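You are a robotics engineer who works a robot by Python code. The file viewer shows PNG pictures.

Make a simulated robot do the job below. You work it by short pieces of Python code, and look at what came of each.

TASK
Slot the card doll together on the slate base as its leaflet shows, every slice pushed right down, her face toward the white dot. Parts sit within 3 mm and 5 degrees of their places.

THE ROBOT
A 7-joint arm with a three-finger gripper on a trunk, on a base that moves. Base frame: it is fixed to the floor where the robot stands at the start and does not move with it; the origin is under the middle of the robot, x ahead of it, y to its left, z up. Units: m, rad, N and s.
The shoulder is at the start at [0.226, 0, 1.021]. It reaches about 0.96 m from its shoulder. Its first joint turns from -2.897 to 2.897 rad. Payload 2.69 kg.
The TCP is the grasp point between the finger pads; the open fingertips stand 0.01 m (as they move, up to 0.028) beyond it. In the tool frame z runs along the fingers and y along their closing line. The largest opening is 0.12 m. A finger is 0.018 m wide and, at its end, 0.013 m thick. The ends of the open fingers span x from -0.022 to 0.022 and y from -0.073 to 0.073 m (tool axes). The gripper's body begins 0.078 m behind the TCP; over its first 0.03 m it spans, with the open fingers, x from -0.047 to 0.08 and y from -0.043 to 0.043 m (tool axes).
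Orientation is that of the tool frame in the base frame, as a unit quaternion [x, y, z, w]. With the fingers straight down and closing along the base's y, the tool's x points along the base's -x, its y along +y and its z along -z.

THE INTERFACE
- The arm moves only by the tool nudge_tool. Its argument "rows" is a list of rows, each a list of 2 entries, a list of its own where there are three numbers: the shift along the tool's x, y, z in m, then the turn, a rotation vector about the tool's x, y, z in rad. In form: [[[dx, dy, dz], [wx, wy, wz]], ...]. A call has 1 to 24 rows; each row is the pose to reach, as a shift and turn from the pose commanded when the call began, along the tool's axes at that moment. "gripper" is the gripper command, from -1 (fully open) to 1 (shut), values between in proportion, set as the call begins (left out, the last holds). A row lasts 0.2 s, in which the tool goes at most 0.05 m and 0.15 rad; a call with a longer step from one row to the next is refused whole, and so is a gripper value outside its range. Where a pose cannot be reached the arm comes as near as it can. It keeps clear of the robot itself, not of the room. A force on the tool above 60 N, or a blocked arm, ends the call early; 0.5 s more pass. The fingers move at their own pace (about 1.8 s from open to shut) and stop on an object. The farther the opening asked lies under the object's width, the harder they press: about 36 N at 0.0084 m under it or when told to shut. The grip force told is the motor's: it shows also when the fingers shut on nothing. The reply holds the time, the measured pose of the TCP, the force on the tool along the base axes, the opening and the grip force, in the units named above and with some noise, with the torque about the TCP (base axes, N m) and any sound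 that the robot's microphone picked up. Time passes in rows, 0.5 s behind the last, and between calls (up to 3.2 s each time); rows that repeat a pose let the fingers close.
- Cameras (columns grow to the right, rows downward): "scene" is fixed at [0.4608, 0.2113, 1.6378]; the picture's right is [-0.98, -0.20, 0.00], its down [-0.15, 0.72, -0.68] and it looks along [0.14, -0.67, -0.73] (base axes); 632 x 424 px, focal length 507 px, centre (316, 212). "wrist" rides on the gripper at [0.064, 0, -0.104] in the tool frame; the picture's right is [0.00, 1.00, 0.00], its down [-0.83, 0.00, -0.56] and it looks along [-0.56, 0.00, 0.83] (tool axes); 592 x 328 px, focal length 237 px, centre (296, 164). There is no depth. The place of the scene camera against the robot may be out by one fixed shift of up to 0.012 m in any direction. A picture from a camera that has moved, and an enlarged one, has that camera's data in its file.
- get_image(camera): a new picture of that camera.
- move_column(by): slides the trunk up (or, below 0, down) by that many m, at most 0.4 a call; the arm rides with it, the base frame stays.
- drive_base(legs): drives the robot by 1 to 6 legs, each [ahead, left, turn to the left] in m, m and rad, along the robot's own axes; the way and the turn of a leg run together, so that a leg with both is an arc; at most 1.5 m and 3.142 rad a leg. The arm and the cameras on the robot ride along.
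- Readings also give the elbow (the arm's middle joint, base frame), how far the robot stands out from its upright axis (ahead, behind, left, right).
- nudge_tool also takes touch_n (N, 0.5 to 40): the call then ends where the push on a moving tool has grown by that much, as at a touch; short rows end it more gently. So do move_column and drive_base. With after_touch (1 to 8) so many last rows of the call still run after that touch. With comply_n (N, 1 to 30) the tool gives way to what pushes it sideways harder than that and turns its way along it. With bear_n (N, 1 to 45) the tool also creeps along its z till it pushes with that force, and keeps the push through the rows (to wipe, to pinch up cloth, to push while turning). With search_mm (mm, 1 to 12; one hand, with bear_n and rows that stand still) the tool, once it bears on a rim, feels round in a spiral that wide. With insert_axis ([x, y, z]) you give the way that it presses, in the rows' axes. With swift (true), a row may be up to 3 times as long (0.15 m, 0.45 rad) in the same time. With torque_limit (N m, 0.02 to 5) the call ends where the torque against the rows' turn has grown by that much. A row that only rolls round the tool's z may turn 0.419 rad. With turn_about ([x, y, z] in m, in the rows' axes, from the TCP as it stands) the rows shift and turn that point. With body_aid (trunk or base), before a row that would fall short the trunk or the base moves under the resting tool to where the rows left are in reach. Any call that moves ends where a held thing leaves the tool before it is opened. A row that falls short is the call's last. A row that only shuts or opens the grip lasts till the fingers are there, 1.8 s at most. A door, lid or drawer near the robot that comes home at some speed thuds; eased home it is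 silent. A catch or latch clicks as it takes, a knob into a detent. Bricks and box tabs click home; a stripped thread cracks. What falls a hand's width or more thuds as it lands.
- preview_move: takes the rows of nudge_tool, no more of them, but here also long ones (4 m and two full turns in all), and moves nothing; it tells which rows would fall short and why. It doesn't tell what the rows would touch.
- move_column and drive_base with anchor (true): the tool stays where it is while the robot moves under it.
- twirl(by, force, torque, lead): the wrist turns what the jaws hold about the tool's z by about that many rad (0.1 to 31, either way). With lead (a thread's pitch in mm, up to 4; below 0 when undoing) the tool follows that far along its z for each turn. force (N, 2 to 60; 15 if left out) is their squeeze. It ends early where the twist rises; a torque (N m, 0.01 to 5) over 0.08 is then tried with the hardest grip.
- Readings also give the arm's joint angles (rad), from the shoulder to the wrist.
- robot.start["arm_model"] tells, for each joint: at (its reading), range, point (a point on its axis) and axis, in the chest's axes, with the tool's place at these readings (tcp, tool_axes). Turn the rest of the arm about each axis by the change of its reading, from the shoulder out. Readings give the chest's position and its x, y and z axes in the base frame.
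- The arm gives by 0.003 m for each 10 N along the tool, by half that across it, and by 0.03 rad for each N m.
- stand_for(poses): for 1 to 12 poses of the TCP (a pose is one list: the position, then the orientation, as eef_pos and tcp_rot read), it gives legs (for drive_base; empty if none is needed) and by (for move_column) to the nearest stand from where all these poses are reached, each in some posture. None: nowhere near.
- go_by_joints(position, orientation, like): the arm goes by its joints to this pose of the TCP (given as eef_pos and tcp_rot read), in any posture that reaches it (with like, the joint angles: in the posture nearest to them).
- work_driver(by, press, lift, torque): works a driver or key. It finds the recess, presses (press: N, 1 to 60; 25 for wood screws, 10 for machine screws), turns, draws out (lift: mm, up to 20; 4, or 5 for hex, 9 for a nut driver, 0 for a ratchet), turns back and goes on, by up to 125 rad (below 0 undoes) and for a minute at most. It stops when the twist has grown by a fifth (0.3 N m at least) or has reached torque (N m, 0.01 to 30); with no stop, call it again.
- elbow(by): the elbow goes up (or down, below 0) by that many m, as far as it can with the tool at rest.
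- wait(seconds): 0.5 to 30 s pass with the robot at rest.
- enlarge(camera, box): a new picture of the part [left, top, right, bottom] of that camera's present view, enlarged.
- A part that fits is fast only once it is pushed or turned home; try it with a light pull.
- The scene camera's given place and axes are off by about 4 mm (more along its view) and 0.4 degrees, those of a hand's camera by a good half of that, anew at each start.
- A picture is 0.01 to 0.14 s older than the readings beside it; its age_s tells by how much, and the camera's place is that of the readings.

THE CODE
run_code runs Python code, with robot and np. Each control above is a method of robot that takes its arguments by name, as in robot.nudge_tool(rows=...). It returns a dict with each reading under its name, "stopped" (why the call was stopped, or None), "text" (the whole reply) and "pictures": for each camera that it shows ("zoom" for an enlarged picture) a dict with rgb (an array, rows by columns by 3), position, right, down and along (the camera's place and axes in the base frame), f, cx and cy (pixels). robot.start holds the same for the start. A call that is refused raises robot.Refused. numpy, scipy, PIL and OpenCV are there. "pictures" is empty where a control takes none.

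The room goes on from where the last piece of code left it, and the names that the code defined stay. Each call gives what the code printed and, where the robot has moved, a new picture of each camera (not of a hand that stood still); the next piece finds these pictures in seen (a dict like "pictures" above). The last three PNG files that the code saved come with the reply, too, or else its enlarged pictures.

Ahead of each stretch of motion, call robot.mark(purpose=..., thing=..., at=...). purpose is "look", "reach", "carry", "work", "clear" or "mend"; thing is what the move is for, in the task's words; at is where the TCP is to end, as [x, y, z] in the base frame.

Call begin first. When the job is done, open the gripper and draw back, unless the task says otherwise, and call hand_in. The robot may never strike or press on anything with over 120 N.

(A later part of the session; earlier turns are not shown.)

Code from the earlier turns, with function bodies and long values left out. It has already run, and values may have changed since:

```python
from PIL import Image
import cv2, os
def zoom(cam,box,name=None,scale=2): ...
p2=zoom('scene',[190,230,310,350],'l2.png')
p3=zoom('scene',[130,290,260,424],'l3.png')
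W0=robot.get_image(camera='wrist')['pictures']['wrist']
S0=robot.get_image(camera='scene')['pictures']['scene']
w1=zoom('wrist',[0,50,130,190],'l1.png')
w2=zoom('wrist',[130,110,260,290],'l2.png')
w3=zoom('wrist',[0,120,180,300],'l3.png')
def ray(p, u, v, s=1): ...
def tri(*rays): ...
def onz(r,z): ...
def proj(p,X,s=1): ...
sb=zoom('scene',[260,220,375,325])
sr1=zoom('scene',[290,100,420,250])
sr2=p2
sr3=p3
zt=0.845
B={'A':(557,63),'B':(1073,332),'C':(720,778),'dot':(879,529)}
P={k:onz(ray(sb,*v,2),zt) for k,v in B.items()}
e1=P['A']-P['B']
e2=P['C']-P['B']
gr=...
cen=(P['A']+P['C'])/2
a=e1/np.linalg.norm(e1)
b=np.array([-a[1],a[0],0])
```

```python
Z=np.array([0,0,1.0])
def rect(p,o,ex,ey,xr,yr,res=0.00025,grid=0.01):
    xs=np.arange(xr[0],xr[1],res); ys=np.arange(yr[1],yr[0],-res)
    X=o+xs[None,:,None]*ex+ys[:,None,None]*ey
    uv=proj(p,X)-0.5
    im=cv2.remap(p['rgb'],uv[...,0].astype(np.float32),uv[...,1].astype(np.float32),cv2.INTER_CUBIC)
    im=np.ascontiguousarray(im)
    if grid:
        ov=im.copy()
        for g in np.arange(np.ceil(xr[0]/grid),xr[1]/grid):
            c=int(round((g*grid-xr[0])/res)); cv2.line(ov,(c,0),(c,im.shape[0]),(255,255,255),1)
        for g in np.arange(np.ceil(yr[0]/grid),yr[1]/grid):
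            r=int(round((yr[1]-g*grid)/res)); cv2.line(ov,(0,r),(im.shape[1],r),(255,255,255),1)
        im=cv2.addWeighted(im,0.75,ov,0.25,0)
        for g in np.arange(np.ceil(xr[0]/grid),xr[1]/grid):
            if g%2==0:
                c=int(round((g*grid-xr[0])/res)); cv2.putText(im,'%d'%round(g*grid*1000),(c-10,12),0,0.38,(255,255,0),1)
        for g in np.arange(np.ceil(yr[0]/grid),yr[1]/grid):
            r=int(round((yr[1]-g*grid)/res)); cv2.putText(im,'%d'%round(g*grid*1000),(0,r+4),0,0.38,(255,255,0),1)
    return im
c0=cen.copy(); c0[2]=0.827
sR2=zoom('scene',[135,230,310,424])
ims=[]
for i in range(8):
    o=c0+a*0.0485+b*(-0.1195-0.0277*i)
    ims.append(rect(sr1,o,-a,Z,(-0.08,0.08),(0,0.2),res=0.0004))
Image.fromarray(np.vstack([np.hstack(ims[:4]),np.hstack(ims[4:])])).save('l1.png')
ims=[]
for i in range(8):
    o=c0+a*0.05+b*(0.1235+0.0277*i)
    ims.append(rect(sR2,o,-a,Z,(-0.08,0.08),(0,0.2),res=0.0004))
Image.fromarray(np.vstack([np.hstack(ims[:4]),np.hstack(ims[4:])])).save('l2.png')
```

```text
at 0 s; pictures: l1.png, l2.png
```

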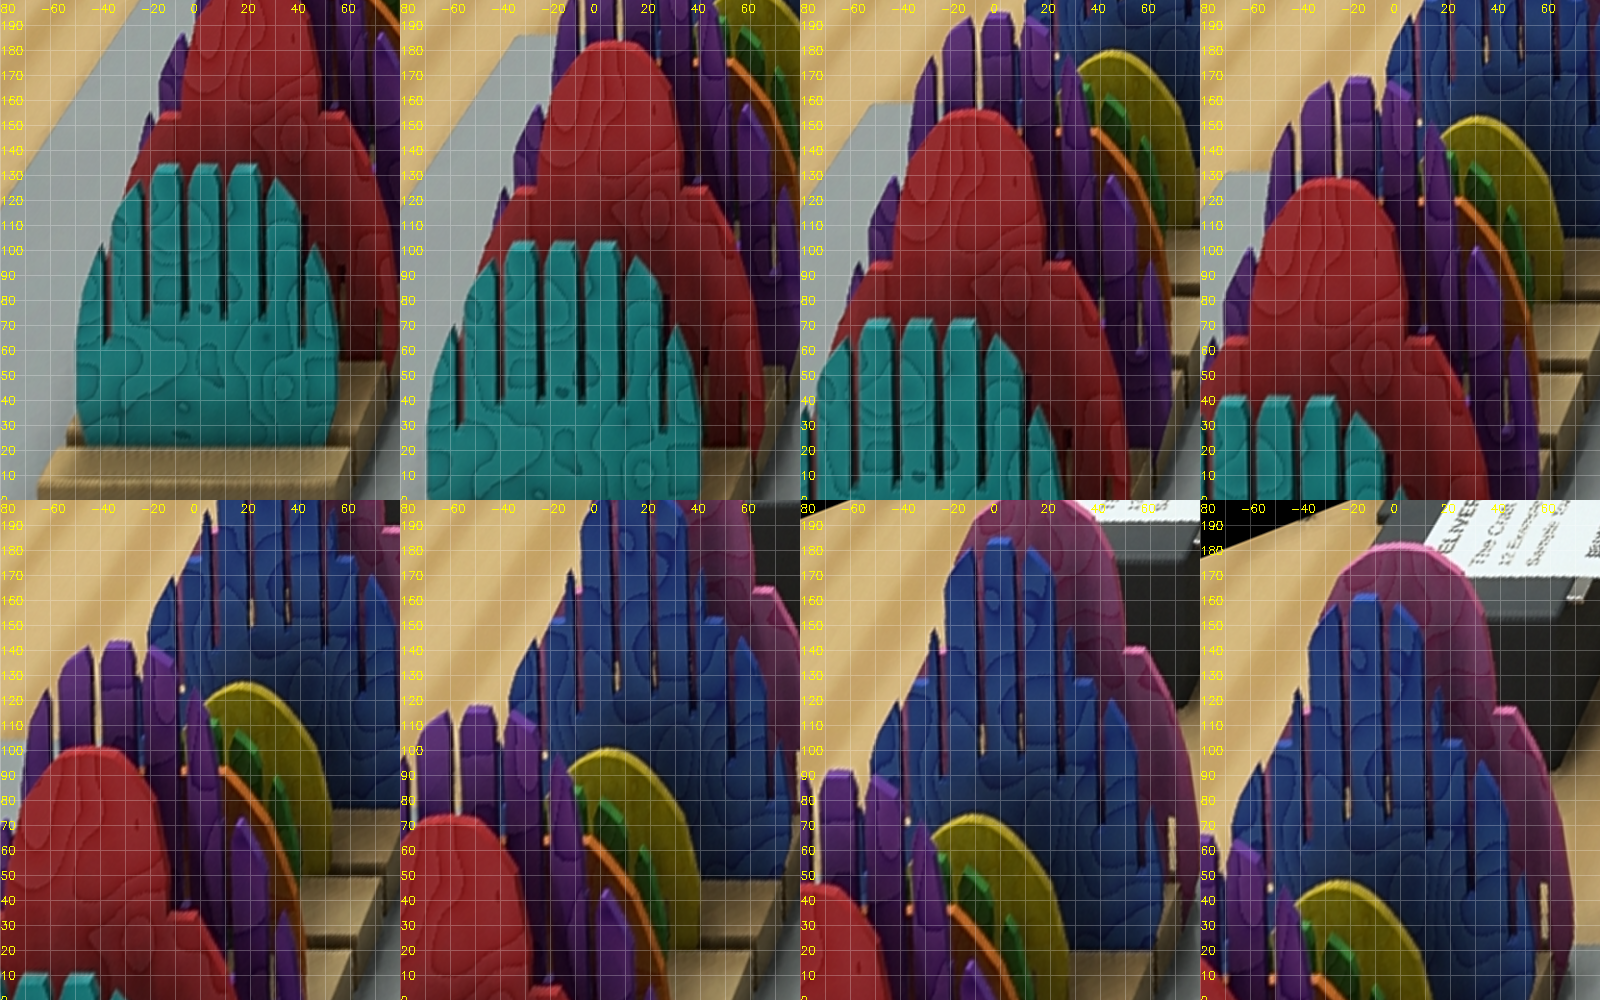

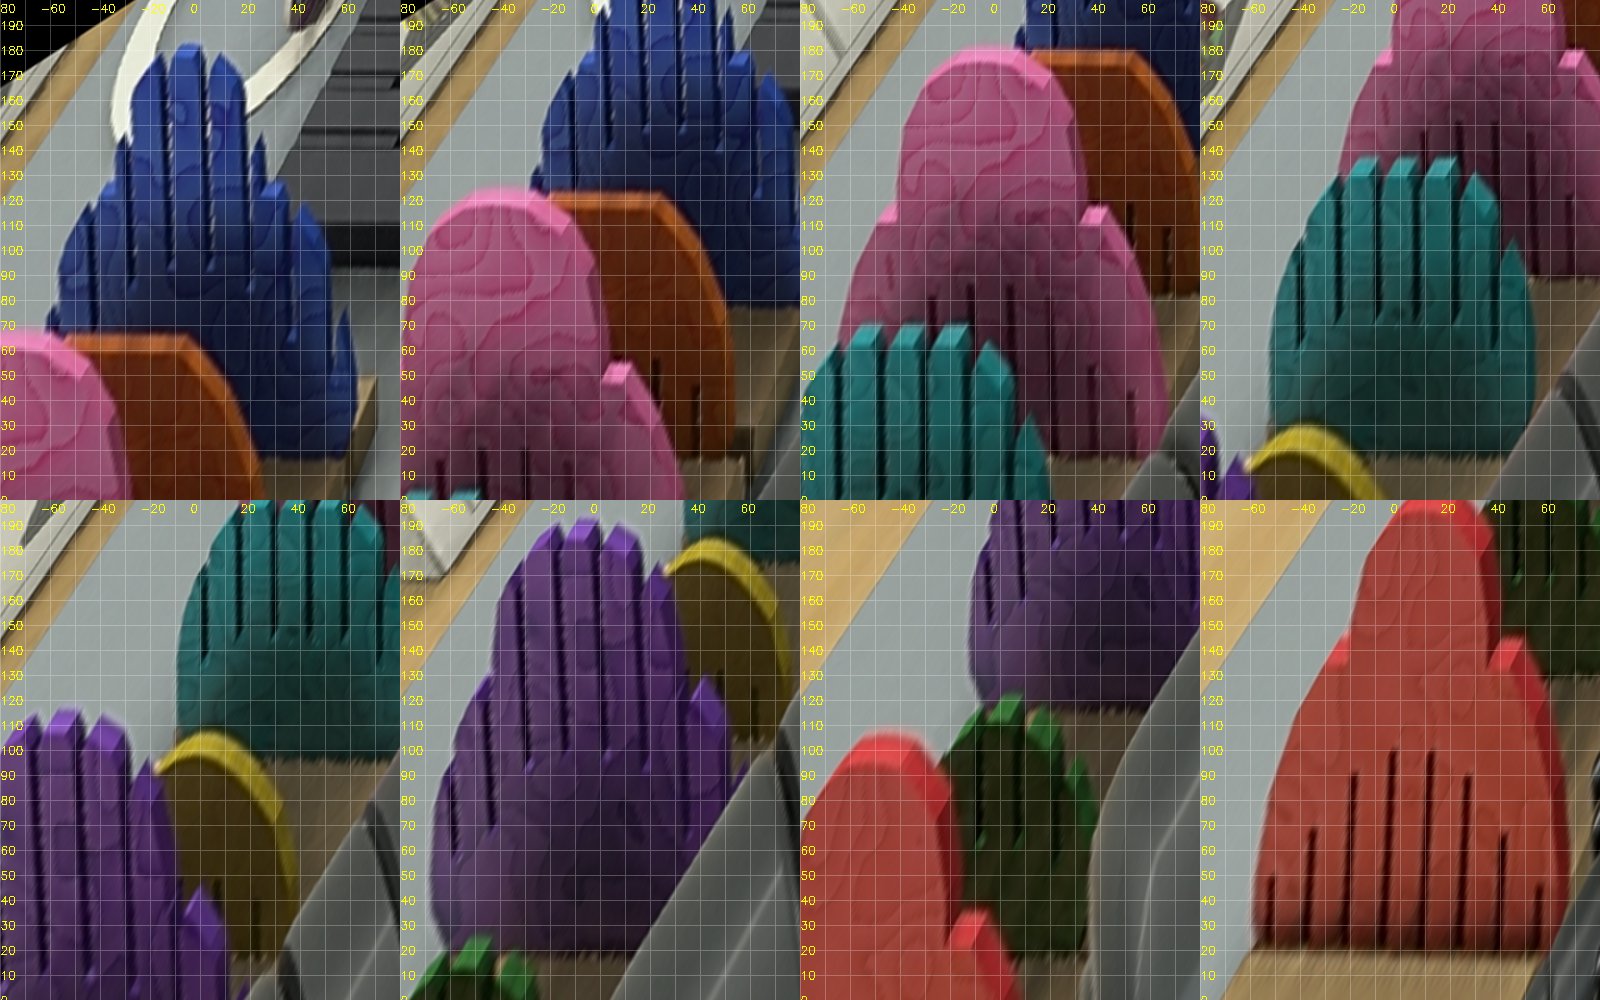

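```python
from scipy.spatial.transform import Rotation as Rot
R0=Rot.from_quat(robot.start['tcp_rot']).as_matrix(); T0=np.array(robot.start['eef_pos'])
def totool(p,R,T):
    q=dict(p); q['position']=R.T@(p['position']-T)
    for k in('right','down','along'): q[k]=R.T@p[k]
    return q
w4=zoom('wrist',[40,120,240,328],'l1.png',2)
w5=zoom('wrist',[380,95,592,328],'l2.png',2)
print(totool(W0,R0,T0)['position'],totool(W0,R0,T0)['along'])
Image.fromarray(W0['rgb']).resize((592*2,328*2),Image.LANCZOS).save('l3.png')
```

```text
[ 0.0636  0.0008 -0.1044] [-0.5562  0.0032  0.8311]
at 0 s; pictures: l1.png, l2.png, l3.png
```

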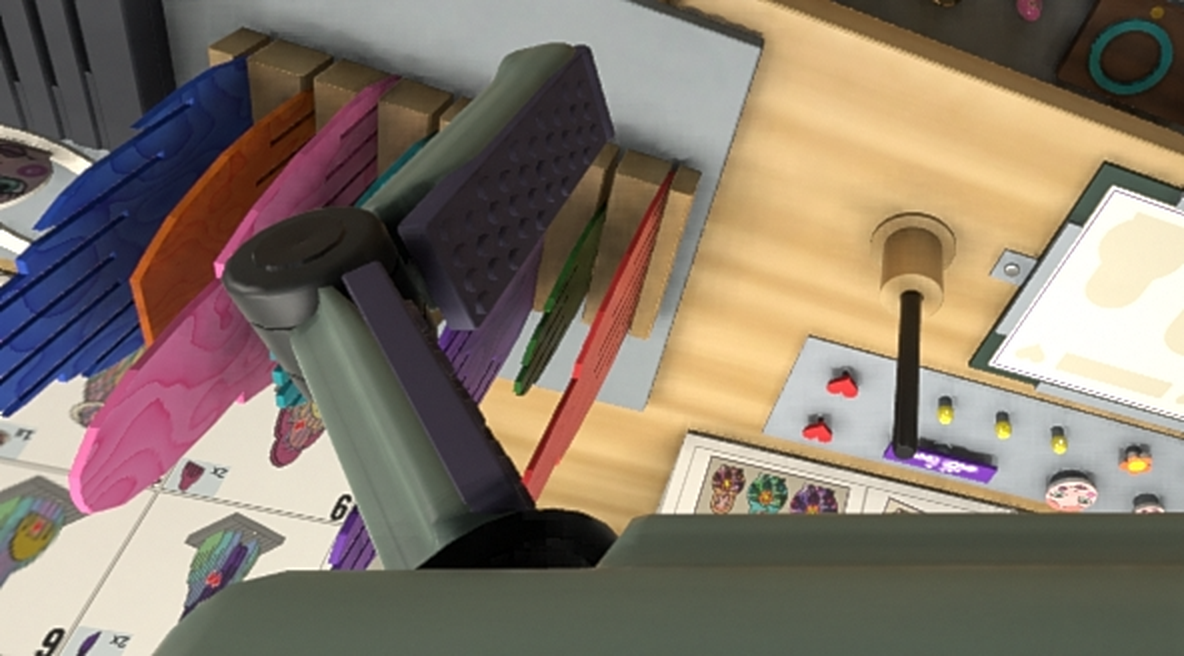

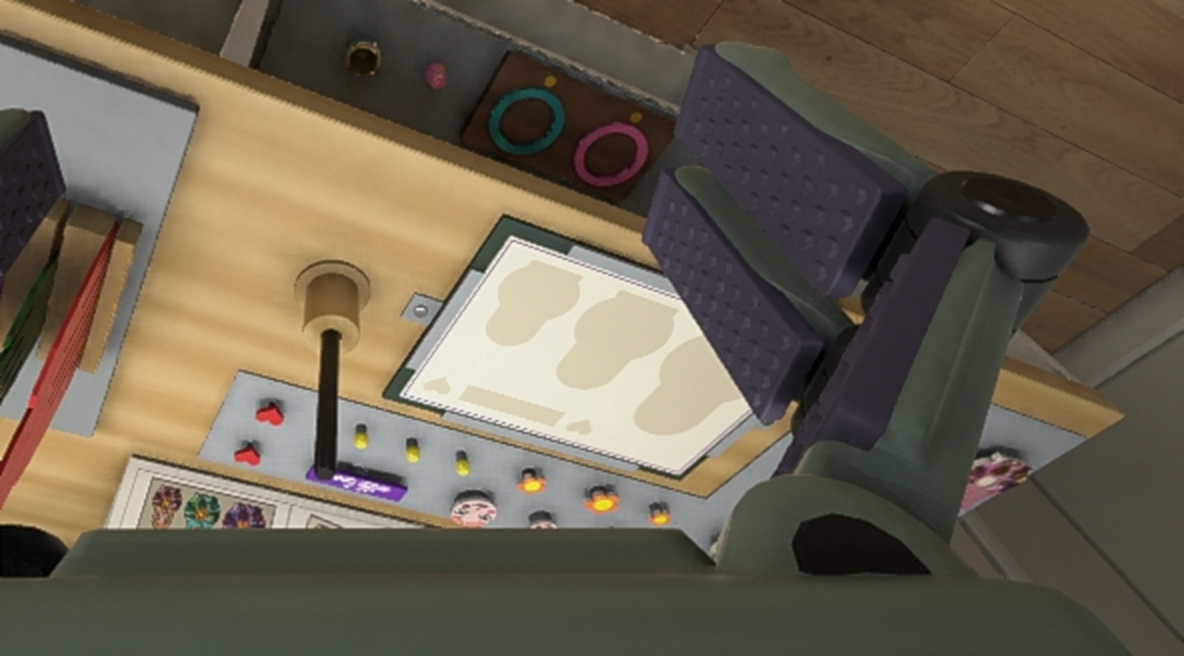

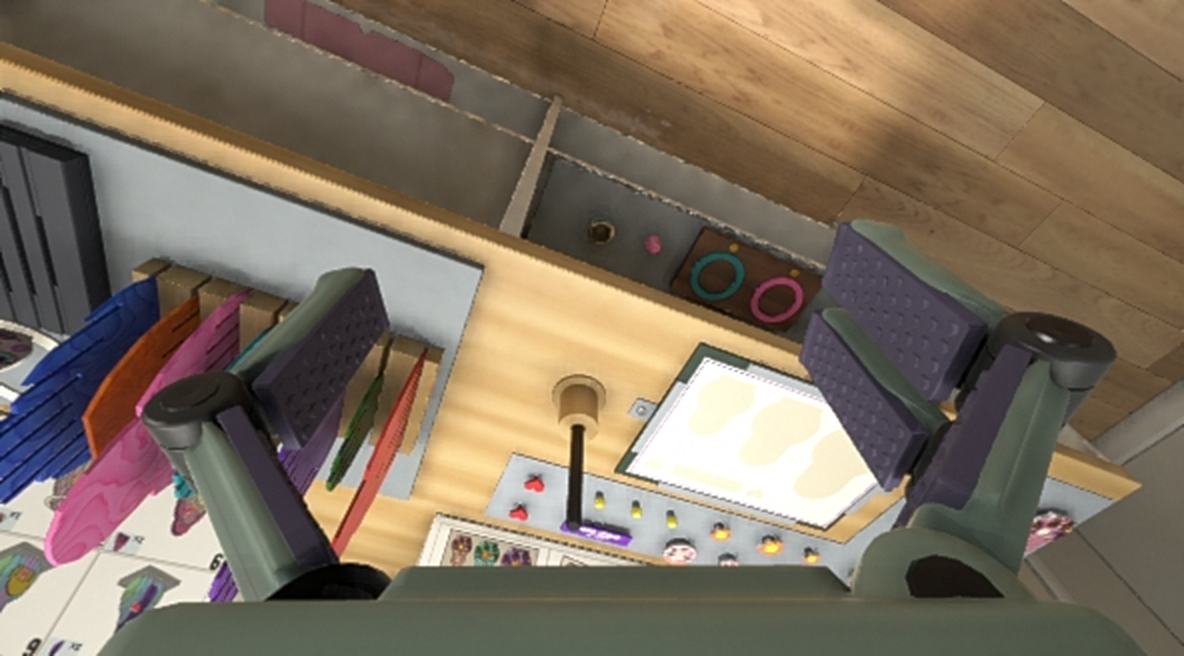

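```python
def onplane(r,n,c):
    o,d=r; n=np.array(n,float); return o+d*(c-o@n)/(d@n)
t4=totool(w4,R0,T0); t5=totool(w5,R0,T0)
for nm,v in dict(tip1=(588,48),tip2=(612,138),padend1=(412,240),padend2=(474,327)).items():
    print(nm,onplane(ray(t4,*v,2),[0,1,0],-0.06))
for nm,v in dict(knuck=(310,250),kl=(222,272),kr=(393,232),piv=(520,555),linko=(385,565)).items():
    print(nm,onplane(ray(t4,*v,2),[1,0,0],0.010))
for nm,v in dict(tip1=(699,50),tip2=(675,132),tip3=(667,173),tip4=(643,240),pe1=(880,200),pe2=(836,292),pe3=(795,350),pe4=(763,421)).items():
    print(nm,onplane(ray(t5,*v,2),[0,1,0],0.06))
for nm,v in dict(knuck=(1003,200),kl=(920,187),kr=(1088,230),piv=(865,560),pivo=(985,575),pivtop=(820,475)).items():
    print(nm,onplane(ray(t5,*v,2),[1,0,0],0.023),onplane(ray(t5,*v,2),[1,0,0],0.028))
```

```text
tip1 [ 0.0032 -0.06    0.0144]
tip2 [-0.0157 -0.06    0.0139]
padend1 [ 0.0048 -0.06   -0.0383]
padend2 [-0.0128 -0.06   -0.0357]
knuck [ 0.01   -0.0643 -0.0457]
kl [ 0.01   -0.0709 -0.0491]
kr [ 0.01   -0.0574 -0.0428]
piv [ 0.01   -0.028  -0.0771]
linko [ 0.01   -0.037  -0.0778]
tip1 [0.0214 0.06   0.0029]
tip2 [0.006  0.06   0.0024]
tip3 [-0.0018  0.06    0.0008]
tip4 [-0.0183  0.06    0.0018]
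pe1 [ 0.022  0.06  -0.043]
pe2 [ 0.009   0.06   -0.0438]
pe3 [-0.0024  0.06   -0.0425]
pe4 [-0.0158  0.06   -0.0434]
knuck [ 0.023   0.0721 -0.0444] [ 0.028   0.0634 -0.0518]
kl [ 0.023   0.0649 -0.0418] [ 0.028   0.057  -0.0495]
kr [ 0.023   0.0764 -0.0498] [ 0.028   0.0671 -0.0565]
piv [ 0.023   0.0321 -0.0832] [ 0.028   0.0282 -0.0858]
pivo [ 0.023   0.0386 -0.0841] [ 0.028   0.034  -0.0866]
pivtop [ 0.023   0.0327 -0.0776] [ 0.028   0.0287 -0.0809]
at 0 s; pictures: none, as the robot has not moved
```

```python
for i in range(6):
    r=robot.get_image(camera='wrist')
    p=r['pictures']['wrist']
    print({k:v for k,v in r.items() if k not in('pictures','text')} if i==0 else '', p['position'],p['right'],p['along'])
AM=robot.start['arm_model']
q_at=np.array(AM['at']); JP=np.array(AM['point']); JA=np.array(AM['axis']); JA/=np.linalg.norm(JA,axis=1)[:,None]; JR=np.array(AM['range'])
tcp0=np.array(AM['tcp']); Rt0=np.array(AM['tool_axes']).T
def fk(q,full=False):
    R=np.eye(3); t=np.zeros(3); pts=[];axs=[]
    for i in range(7):
        pts.append(R@JP[i]+t); axs.append(R@JA[i])
        Ri=Rot.from_rotvec(JA[i]*(q[i]-q_at[i])).as_matrix()
        t=t+R@(JP[i]-Ri@JP[i]); R=R@Ri
    if full: return R@tcp0+t,R@Rt0,np.array(pts),np.array(axs)
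    return R@tcp0+t,R@Rt0
print(fk(np.zeros(7),True))
```

```text
{'stopped': None, 'taken': ''} [0.4721 0.0628 1.1408] [-0.0031  1.      0.0005] [ 0.5562  0.0021 -0.8311]
 [0.4721 0.0628 1.1408] [-0.0031  1.      0.0005] [ 0.5562  0.0021 -0.8311]
 [0.4721 0.0628 1.1408] [-0.0031  1.      0.0005] [ 0.5562  0.0021 -0.8311]
 [0.4721 0.0628 1.1408] [-0.0031  1.      0.0005] [ 0.5562  0.0021 -0.8311]
 [0.4721 0.0628 1.1408] [-0.0031  1.      0.0005] [ 0.5562  0.0021 -0.8311]
 [0.4721 0.0628 1.1408] [-0.0031  1.      0.0005] [ 0.5562  0.0021 -0.8311]
(array([ 0.1001, -0.0001, -0.9554]), array([[-1.    , -0.    ,  0.    ],
       [-0.    ,  1.    , -0.0003],
       [-0.    , -0.0003, -1.    ]]), array([[ 0.1   ,  0.    ,  0.1   ],
       [ 0.1   ,  0.    ,  0.    ],
       [ 0.1   , -0.    , -0.108 ],
       [ 0.1353, -0.0001, -0.36  ],
       [ 0.1   , -0.    , -0.4752],
       [ 0.1001, -0.    , -0.72  ],
       [ 0.1001, -0.0001, -0.79  ]]), array([[ 0.    ,  0.    , -1.    ],
       [-0.0001, -1.    ,  0.    ],
       [ 0.0001, -0.    , -1.    ],
       [ 0.    , -1.    ,  0.0001],
       [ 0.0001, -0.0002, -1.    ],
       [ 0.    , -1.    ,  0.0002],
       [ 0.    , -0.0003, -1.    ]]))
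at 0 s; pictures: none, as the robot has not moved
```

```python
from scipy.optimize import least_squares
def ik(p,R,q0,w=0.003,mid=None):
    def f(q):
        pp,RR=fk(q)
        e=np.r_[pp-p,0.3*Rot.from_matrix(RR@R.T).as_rotvec()]
        m=np.minimum(q-JR[:,0],JR[:,1]-q)
        return np.r_[e,w*0.1*(q-q0),w*np.maximum(0,0.5-m)*3]
    s=least_squares(f,np.clip(q0,JR[:,0]+1e-3,JR[:,1]-1e-3),bounds=(JR[:,0],JR[:,1]),xtol=1e-5,ftol=1e-5,max_nfev=60)
    e=f(s.x)[:6]
    return s.x,np.linalg.norm(e),np.min(np.minimum(s.x-JR[:,0],JR[:,1]-s.x))
def Rtool(h,tilt):
    # h: horizontal unit dir the fingers lean toward (= camera side). tool x ~ h
    h=np.array(h,float); t=np.radians(tilt)
    z=h*np.sin(t)-Z*np.cos(t); x=h*np.cos(t)+Z*np.sin(t)
    return np.c_[x,np.cross(z,x),z]
A_=np.array([1.,0,0]);B_=np.array([0,1.,0])
def test(ra,rb,hd,tilt,side,cross):
    Rc=Rot.from_euler('z',hd,degrees=True).as_matrix()
    ch=np.array([ra,rb,1.03])+Rc@np.array([0.126,0,0])
    poses=[([0,0,1.2],A_),([0,0,0.93],A_),([0.04,0.32,0.93],A_),([0.04,0.32,1.21],A_),([0,0,1.2],A_),([0.04,-0.32,1.21],A_),([0.04,-0.32,0.93],A_),([0,0,1.2],A_),([0.056,0,1.21],cross*B_),([0.056,0,0.93],cross*B_),([-0.056,0,0.93],cross*B_),([-0.056,0,1.21],cross*B_)]
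    q=q_at.copy(); q[6]-=np.pi
    if side<0: q=q*np.array([-1,1,-1,1,-1,1,-1])
    out=[]
    for p,h in poses:
        q,e,m=ik(Rc.T@(np.array(p)-ch),Rc.T@Rtool(h,tilt),q)
        out.append((q.copy(),e,m,ch+Rc@fk(q,True)[2][3]))
    return out
for side in (1,-1):
  for cross in (1,-1):
    for ra in (-0.72,-0.8):
        o=test(ra,0.0,0,35,side,cross)
        print(side,cross,ra,'err',np.array([x[1] for x in o]).round(3),'\n    m',np.array([x[2] for x in o]).round(2))
for x in test(-0.75,0,0,35,1,-1): print(x[0].round(2),x[3].round(2))
```

```text
1 1 -0.72 err [0.    0.    0.    0.    0.    0.    0.    0.    0.098 0.    0.    0.118] 
    m [0.18 0.31 0.66 0.28 0.18 0.1  0.41 0.18 0.   0.14 0.09 0.  ]
1 1 -0.8 err [0.    0.    0.    0.    0.    0.    0.    0.    0.025 0.    0.    0.105] 
    m [0.21 0.53 0.67 0.26 0.21 0.17 0.47 0.21 0.   0.18 0.13 0.  ]
1 -1 -0.72 err [0. 0. 0. 0. 0. 0. 0. 0. 0. 0. 0. 0.] 
    m [0.18 0.31 0.66 0.28 0.18 0.1  0.41 0.18 0.1  0.51 0.57 0.2 ]
1 -1 -0.8 err [0.    0.    0.    0.    0.    0.    0.    0.    0.017 0.056 0.    0.   ] 
    m [0.21 0.53 0.67 0.26 0.21 0.17 0.47 0.21 0.   0.   0.5  0.14]
-1 1 -0.72 err [0. 0. 0. 0. 0. 0. 0. 0. 0. 0. 0. 0.] 
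    m [0.18 0.31 0.41 0.1  0.18 0.28 0.63 0.18 0.1  0.51 0.57 0.2 ]
-1 1 -0.8 err [0.    0.    0.    0.    0.    0.    0.    0.    0.017 0.056 0.    0.   ] 
    m [0.21 0.53 0.47 0.17 0.21 0.26 0.59 0.21 0.   0.   0.5  0.14]
-1 -1 -0.72 err [0.    0.    0.    0.    0.    0.    0.    0.    0.098 0.    0.    0.118] 
    m [0.18 0.31 0.41 0.1  0.18 0.28 0.63 0.18 0.   0.14 0.09 0.  ]
-1 -1 -0.8 err [0.    0.    0.    0.    0.    0.    0.    0.    0.025 0.    0.    0.106] 
    m [0.21 0.53 0.47 0.17 0.21 0.26 0.59 0.21 0.   0.18 0.13 0.  ]
[-0.94  1.97  0.91  1.69  1.54  1.75 -0.85] [-0.31  0.24  1.19]
[-1.07  1.57  1.3   2.17  1.96  1.51 -1.07] [-0.32  0.3   1.04]
[-1.4   1.42  1.18  1.64  1.82  1.37 -0.17] [-0.43  0.35  0.99]
[-1.16  1.89  0.91  1.09  1.58  1.69 -0.03] [-0.37  0.3   1.16]
[-0.94  1.97  0.91  1.69  1.54  1.75 -0.85] [-0.31  0.24  1.19]
[ 0.02  2.04  1.16  1.09  1.9   1.87 -1.03] [-0.21 -0.04  1.21]
[-0.19  1.72  1.48  1.64  2.02  1.57 -1.44] [-0.17  0.03  1.09]
[-0.94  1.97  0.91  1.69  1.54  1.75 -0.85] [-0.31  0.24  1.19]
[-0.6   2.03  1.19  0.68  0.89  1.95  1.08] [-0.24  0.15  1.2 ]
[-0.9   1.59  1.35  1.37  1.06  1.5   1.06] [-0.27  0.26  1.04]
[-1.18  1.56  1.32  1.83  1.04  1.43  0.89] [-0.35  0.32  1.03]
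[-0.97  1.94  0.97  1.31  0.77  1.83  0.78] [-0.31  0.25  1.18]
at 0 s; pictures: none, as the robot has not moved
```

```python
cam_t=np.array([-0.33,0.486,1.638])
def segd(p0,p1,q0,q1):
    ts=np.linspace(0,1,25)[:,None]; P=p0+(p1-p0)*ts
    d=q1-q0; s=np.clip(((P-q0)@d)/(d@d),0,1)[:,None]
    return np.linalg.norm(P-(q0+s*d),axis=1).min()
def test2(ra,rb,hd,verbose=False):
    Rc=Rot.from_euler('z',hd,degrees=True).as_matrix()
    ch=np.array([ra,rb,1.03])+Rc@np.array([0.126,0,0])
    poses=[('g2',[0.02,0.29,0.915],A_,60,None),('g2up',[0.02,0.29,1.11],A_,60,None),('gins',[-0.03,0.056,0.93],A_,60,[0,0.056,0.845]),
     ('r2up',[0.03,0.32,1.2],A_,40,None),('pins',[-0.02,0,1.04],A_,40,[0,0,0.845]),('p1',[0.03,-0.32,1.01],A_,40,None),('p1up',[0.03,-0.32,1.12],A_,40,None),('mid',[0.0,-0.1,1.2],A_,40,None),
     ('pinkhi',[0.008,0.02,1.21],-B_,40,[0,0,1.02]),('pinkmid',[0.008,0.02,1.12],-B_,40,[0,0,0.95]),('yfar',[0.056,0.02,1.04],-B_,50,[0.056,0,0.95]),('ynear',[-0.056,0.02,1.04],-B_,50,[-0.056,0,0.95]),('ynearlo',[-0.056,0.02,0.97],-B_,50,[-0.056,0,0.89])]
    q=q_at.copy(); q[6]-=np.pi; out=[]
    for nm,p,h,t,tg in poses:
        q,e,m=ik(Rc.T@(np.array(p)-ch),Rc.T@Rtool(h,t),q)
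        tp,_,pts,_=fk(q,True); pts=ch+pts@Rc.T; tp=ch+Rc@tp
        cl=None
        if tg is not None:
            tg=np.array(tg); cl=min(segd(pts[3],pts[5],tg,cam_t),segd(pts[5],pts[5]+0.66*(tp-pts[5]),tg,cam_t))
        out.append((nm,round(e,3),round(m,2),None if cl is None else round(cl,3)))
        if verbose: print(nm,q.round(2),pts[3].round(2),out[-1])
    return out
for ra,rb,hd in [(-0.72,0,0),(-0.68,0,0),(-0.68,-0.08,0),(-0.72,0.08,0),(-0.72,0.08,-22),(-0.674,0.113,22.7)]:
    o=test2(ra,rb,hd)
    print(ra,rb,hd,'maxerr',max(x[1] for x in o),'m',[float(x[2]) for x in o],'cl',[float(x[3]) for x in o if x[3] is not None])
o=test2(-0.72,0,0,True)
```

```text
-0.72 0 0 maxerr 0.005 m [0.48, 0.5, 0.0, 0.36, 0.32, 0.32, 0.21, 0.15, 0.17, 0.33, 0.49, 0.53, 0.63] cl [0.078, 0.119, 0.009, 0.027, 0.069, 0.052, 0.046]
-0.68 0 0 maxerr 0.04 m [0.39, 0.55, 0.0, 0.36, 0.21, 0.28, 0.17, 0.12, 0.21, 0.36, 0.5, 0.56, 0.59] cl [0.057, 0.109, 0.022, 0.037, 0.069, 0.052, 0.046]
-0.68 -0.08 0 maxerr 0.011 m [0.6, 0.56, 0.0, 0.36, 0.24, 0.31, 0.19, 0.18, 0.11, 0.27, 0.41, 0.47, 0.54] cl [0.072, 0.134, 0.016, 0.006, 0.056, 0.052, 0.046]
-0.72 0.08 0 maxerr 0.009 m [0.32, 0.48, 0.0, 0.35, 0.34, 0.31, 0.2, 0.12, 0.25, 0.4, 0.51, 0.59, 0.62] cl [0.077, 0.083, 0.039, 0.054, 0.069, 0.052, 0.046]
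-0.72 0.08 -22 maxerr 0.0 m [0.54, 0.55, 0.04, 0.36, 0.36, 0.33, 0.23, 0.17, 0.15, 0.32, 0.46, 0.52, 0.61] cl [0.081, 0.125, 0.006, 0.02, 0.068, 0.052, 0.046]
-0.674 0.113 22.7 maxerr 0.0 m [0.07, 0.26, 0.0, 0.3, 0.26, 0.31, 0.21, 0.07, 0.32, 0.47, 0.61, 0.54, 0.47] cl [0.081, 0.025, 0.088, 0.096, 0.069, 0.052, 0.046]
g2 [-1.79  1.43  1.48  2.08  2.03  0.73 -0.43] [-0.54  0.36  0.98] ('g2', np.float64(0.0), np.float64(0.48), None)
g2up [-1.69  1.66  1.1   1.93  1.63  0.97 -0.35] [-0.51  0.36  1.08] ('g2up', np.float64(0.0), np.float64(0.5), None)
gins [-1.49  1.49  1.47  2.57  2.47  1.22 -1.2 ] [-0.43  0.36  1.  ] ('gins', np.float64(0.005), np.float64(0.0), np.float64(0.078))
r2up [-1.34  1.8   0.86  1.36  1.55  1.61 -0.12] [-0.39  0.33  1.14] ('r2up', np.float64(0.0), np.float64(0.36), None)
pins [-1.15  1.73  1.06  2.25  1.75  1.57 -1.12] [-0.32  0.31  1.1 ] ('pins', np.float64(0.0), np.float64(0.32), np.float64(0.119))
p1 [-0.2   1.83  1.38  1.75  1.98  1.69 -1.5 ] [-0.15  0.04  1.13] ('p1', np.float64(0.0), np.float64(0.32), None)
p1up [-0.15  1.95  1.23  1.56  1.89  1.79 -1.34] [-0.16  0.02  1.18] ('p1up', np.float64(0.0), np.float64(0.21), None)
mid [-0.77  2.01  0.91  1.81  1.61  1.78 -1.11] [-0.25  0.2   1.2 ] ('mid', np.float64(0.0), np.float64(0.15), None)
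pinkhi [-0.93  1.92  1.01  1.16  0.76  1.83  0.88] [-0.27  0.25  1.17] ('pinkhi', np.float64(0.0), np.float64(0.17), np.float64(0.009))
pinkmid [-1.03  1.8   1.1   1.4   0.79  1.67  0.92] [-0.29  0.28  1.13] ('pinkmid', np.float64(0.0), np.float64(0.33), np.float64(0.027))
yfar [-1.01  1.67  1.27  1.35  0.73  1.52  1.1 ] [-0.28  0.29  1.08] ('yfar', np.float64(0.0), np.float64(0.49), np.float64(0.069))
ynear [-1.3   1.63  1.2   1.78  0.69  1.43  0.97] [-0.37  0.34  1.06] ('ynear', np.float64(0.0), np.float64(0.53), np.float64(0.052))
ynearlo [-1.33  1.53  1.31  1.85  0.79  1.37  1.03] [-0.38  0.34  1.03] ('ynearlo', np.float64(0.0), np.float64(0.63), np.float64(0.046))
at 0 s; pictures: none, as the robot has not moved
```

```python
def test3(ra,rb,hd,verbose=False):
    Rc=Rot.from_euler('z',hd,degrees=True).as_matrix()
    ch=np.array([ra,rb,1.03])+Rc@np.array([0.126,0,0])
    poses=[('g2',[0.02,0.29,0.915],A_,60),('gins',[-0.03,0.056,0.93],A_,60),
     ('r2up',[0.04,0.32,1.2],A_,35),('pins',[-0.015,0,1.03],A_,35),('p1',[0.04,-0.32,1.01],A_,35),('p1up',[0.04,-0.32,1.12],A_,35),('mid',[0.0,-0.1,1.21],A_,35),
     ('pinkhi',[0.008,0.015,1.215],-B_,35),('redhi',[0.024,0.015,1.2],-B_,35),('yfar',[0.056,0.01,1.06],-B_,20),('ypush',[0.07,0.0,0.95],-B_,0),('ynear',[-0.056,0.01,1.06],-B_,20),('ring',[0.11,0.02,0.89],-B_,35)]
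    q=q_at.copy(); q[6]-=np.pi; out=[]
    for nm,p,h,t in poses:
        q,e,m=ik(Rc.T@(np.array(p)-ch),Rc.T@Rtool(h,t),q)
        out.append((nm,round(e,3),round(m,2)))
        if verbose: print(nm,q.round(2),out[-1])
    return out
for ra in (-0.70,-0.73):
  for rb in (-0.03,0.03,0.09):
    for hd in (0,-20):
      o=test3(ra,rb,hd)
      print(ra,rb,hd,'maxerr',max(x[1] for x in o),'m',[float(x[2]) for x in o])
```

```text
-0.7 -0.03 0 maxerr 0.015 m [0.51, 0.0, 0.3, 0.33, 0.32, 0.19, 0.12, 0.11, 0.13, 0.27, 0.31, 0.31, 0.5]
-0.7 -0.03 -20 maxerr 0.0 m [0.73, 0.09, 0.27, 0.41, 0.35, 0.22, 0.17, 0.01, 0.02, 0.22, 0.31, 0.26, 0.48]
-0.7 0.03 0 maxerr 0.027 m [0.37, 0.0, 0.3, 0.33, 0.31, 0.19, 0.09, 0.17, 0.19, 0.29, 0.31, 0.33, 0.51]
-0.7 0.03 -20 maxerr 0.0 m [0.59, 0.01, 0.29, 0.37, 0.33, 0.2, 0.13, 0.08, 0.1, 0.25, 0.31, 0.3, 0.5]
-0.7 0.09 0 maxerr 0.026 m [0.25, 0.0, 0.29, 0.34, 0.3, 0.19, 0.06, 0.22, 0.23, 0.31, 0.31, 0.35, 0.55]
-0.7 0.09 -20 maxerr 0.013 m [0.44, 0.0, 0.3, 0.36, 0.32, 0.2, 0.1, 0.15, 0.16, 0.28, 0.31, 0.32, 0.5]
-0.73 -0.03 0 maxerr 0.0 m [0.58, 0.04, 0.29, 0.41, 0.34, 0.21, 0.13, 0.09, 0.1, 0.25, 0.31, 0.3, 0.5]
-0.73 -0.03 -20 maxerr 0.0 m [0.81, 0.17, 0.26, 0.49, 0.37, 0.24, 0.18, 0.0, 0.0, 0.21, 0.31, 0.26, 0.45]
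-0.73 0.03 0 maxerr 0.0 m [0.44, 0.0, 0.3, 0.4, 0.33, 0.21, 0.11, 0.15, 0.16, 0.28, 0.31, 0.32, 0.5]
-0.73 0.03 -20 maxerr 0.0 m [0.66, 0.09, 0.29, 0.46, 0.35, 0.23, 0.15, 0.05, 0.07, 0.24, 0.31, 0.29, 0.5]
-0.73 0.09 0 maxerr 0.0 m [0.33, 0.0, 0.29, 0.36, 0.33, 0.21, 0.09, 0.19, 0.21, 0.3, 0.31, 0.34, 0.54]
-0.73 0.09 -20 maxerr 0.0 m [0.52, 0.05, 0.29, 0.42, 0.34, 0.22, 0.12, 0.12, 0.13, 0.27, 0.31, 0.31, 0.5]
at 0 s; pictures: none, as the robot has not moved
```

```python
th=np.radians(-28); d=np.array([-0.078,-0.040])
V=np.array([[np.sin(th)/th,-(1-np.cos(th))/th],[(1-np.cos(th))/th,np.sin(th)/th]])
v=np.linalg.solve(V,d); print(v)
robot.mark(purpose='reach',thing='green slice',at=[0.424,-0.237,1.036])
r=robot.drive_base(legs=[[float(v[0]),float(v[1]),float(th)]])
print(r['text'])
last=r
```

```text
[-0.0667 -0.0583]
time_s: 2.6
eef_pos: [0.4261, -0.2354, 1.0358]
tcp_rot: [0.243, 0.97, 0.0, 0.0]
force: [0.3, 0.3, 0.7]
torque: [-0.01, 0.03, 0.02]
gripper_width: 0.12
grip_force: 0.1
joint angles: [-1.388, 1.887, 0.969, 2.155, 0.953, 1.852, 2.185]
elbow: [0.3529, 0.0971, 1.1527]
trunk travel left (down, up): [-0.598, 0.015]
robot x, y, heading: [-0.078, -0.0379, -0.492]
stands out: [0.586, 0.306, 0.397, 0.306]
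chest position: [0.0338, -0.0992, 1.021]
chest axes: [[0.882, -0.4712, -0.0003], [0.4712, 0.882, -0.0003], [0.0004, 0.0002, 1.0]]
at 3 s; pictures: scene, wrist
```

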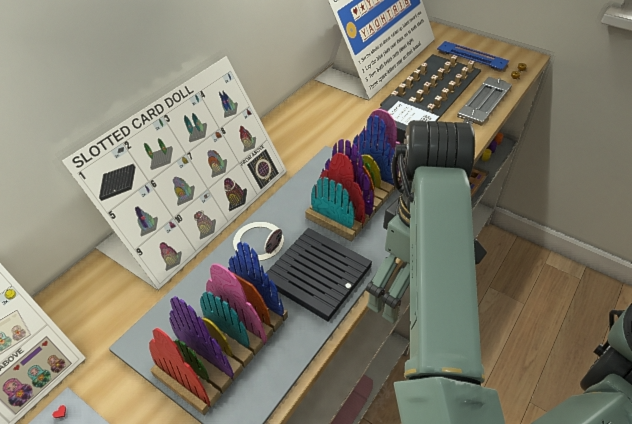

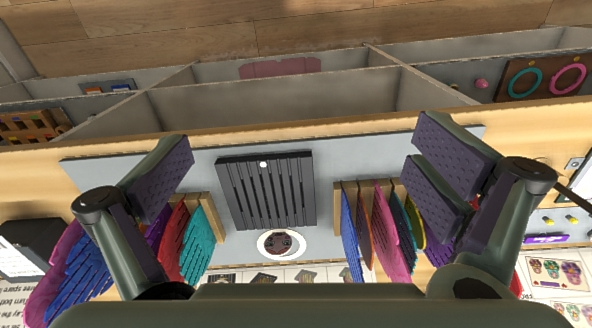

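```python
def pose(r): return np.array(r['eef_pos']),Rot.from_quat(r['tcp_rot']).as_matrix()
T1,R1=pose(last)
W1=seen['wrist']
t=totool(W1,R1,T1); print(t['position'],t['right'],t['along'])
v1a=zoom('wrist',[205,140,330,265],'l1.png',2)
v1b=zoom('wrist',[320,165,470,290],'l2.png',2)
v1c=zoom('wrist',[120,170,240,290],'l3.png',2)
```

```text
[ 0.0635 -0.0004 -0.1053] [ 0.0047  1.     -0.0016] [-0.5546  0.004   0.8321]
at 3 s; pictures: l1.png, l2.png, l3.png
```

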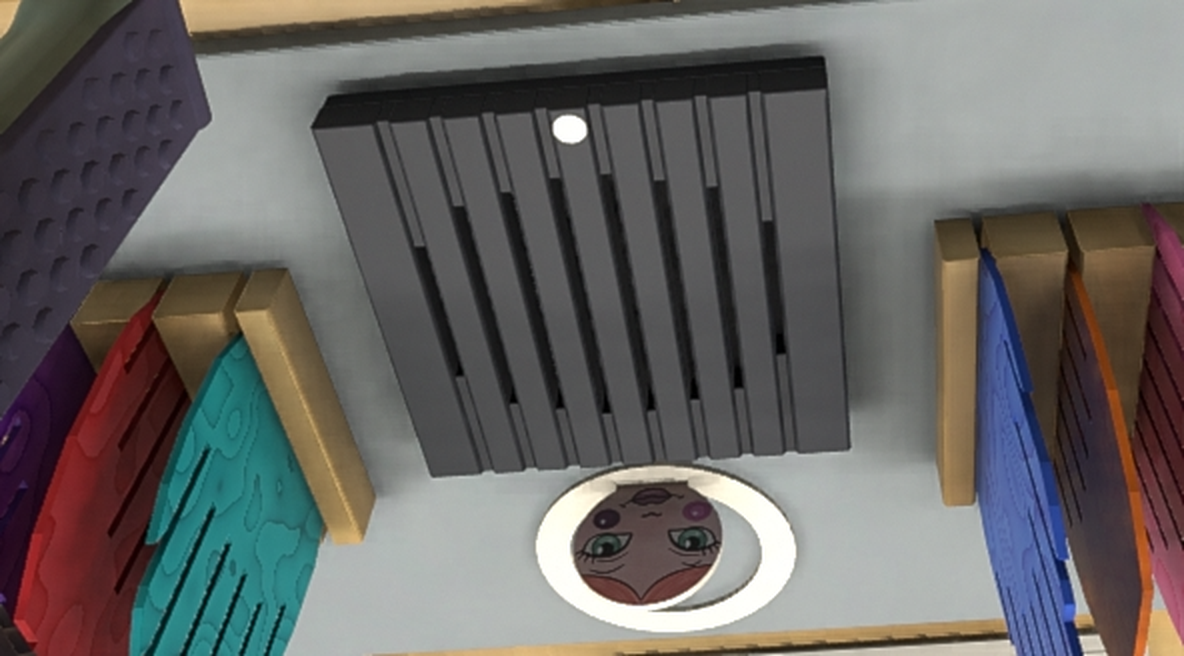

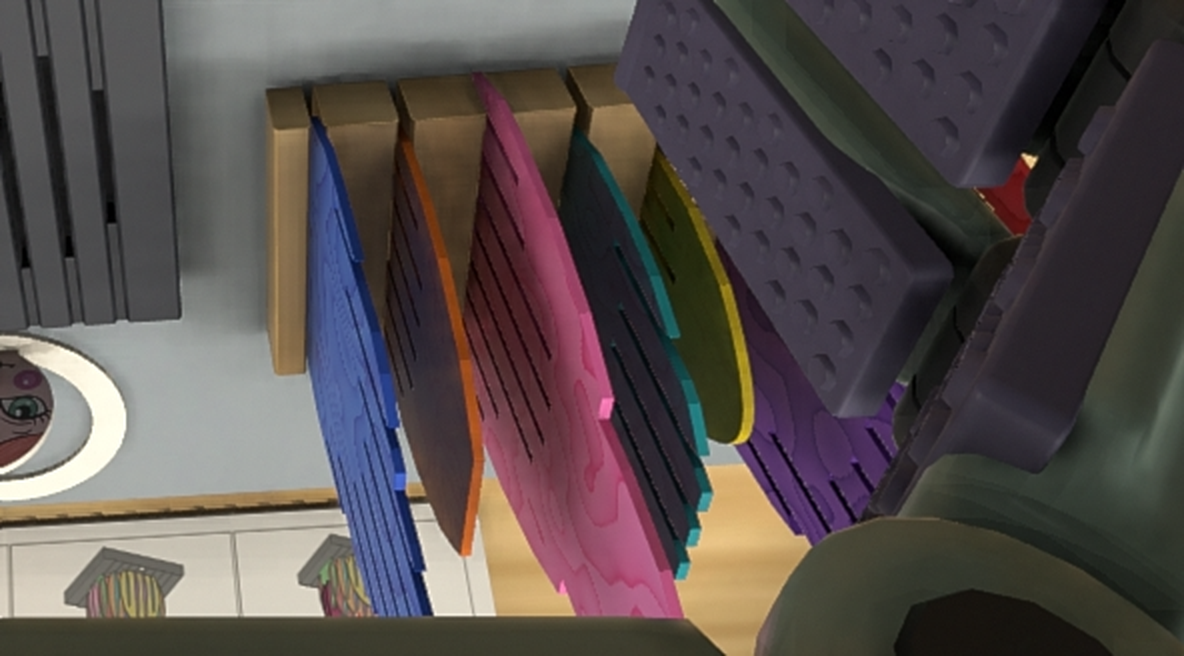

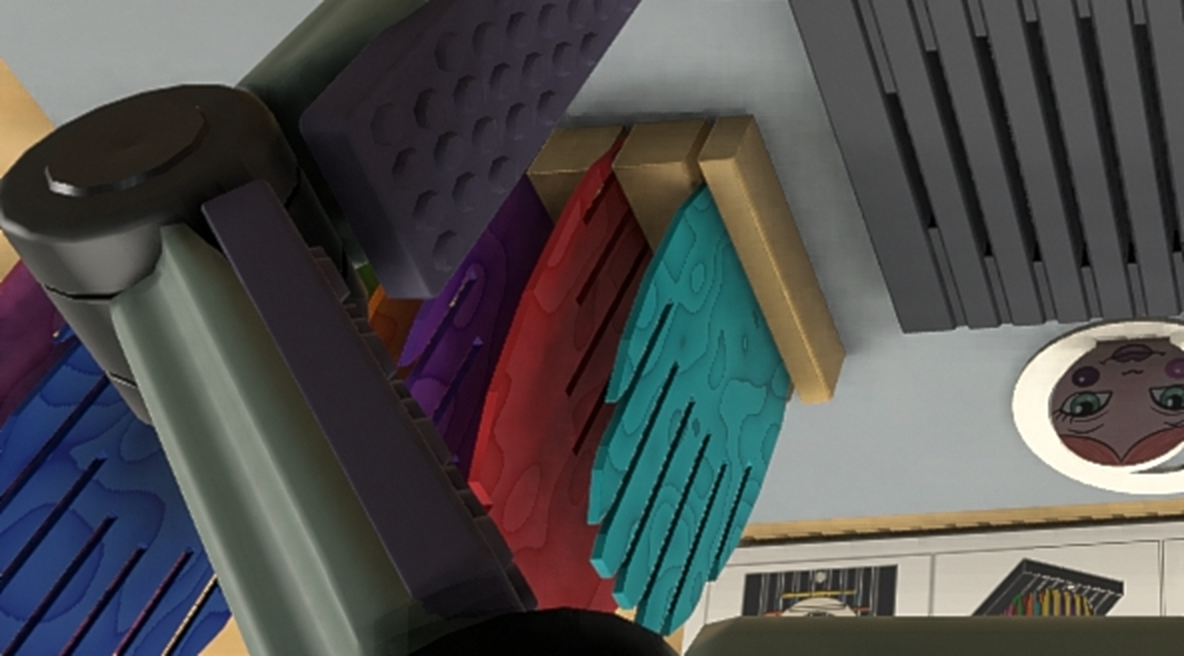

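```python
s2a=zoom('scene',[130,290,260,420],'l1.png',2)
s2b=zoom('scene',[350,215,430,325],'l2.png',2)
s2c=zoom('scene',[185,235,305,385],'l3.png',2)
```

```text
at 3 s; pictures: l1.png, l2.png, l3.png
```

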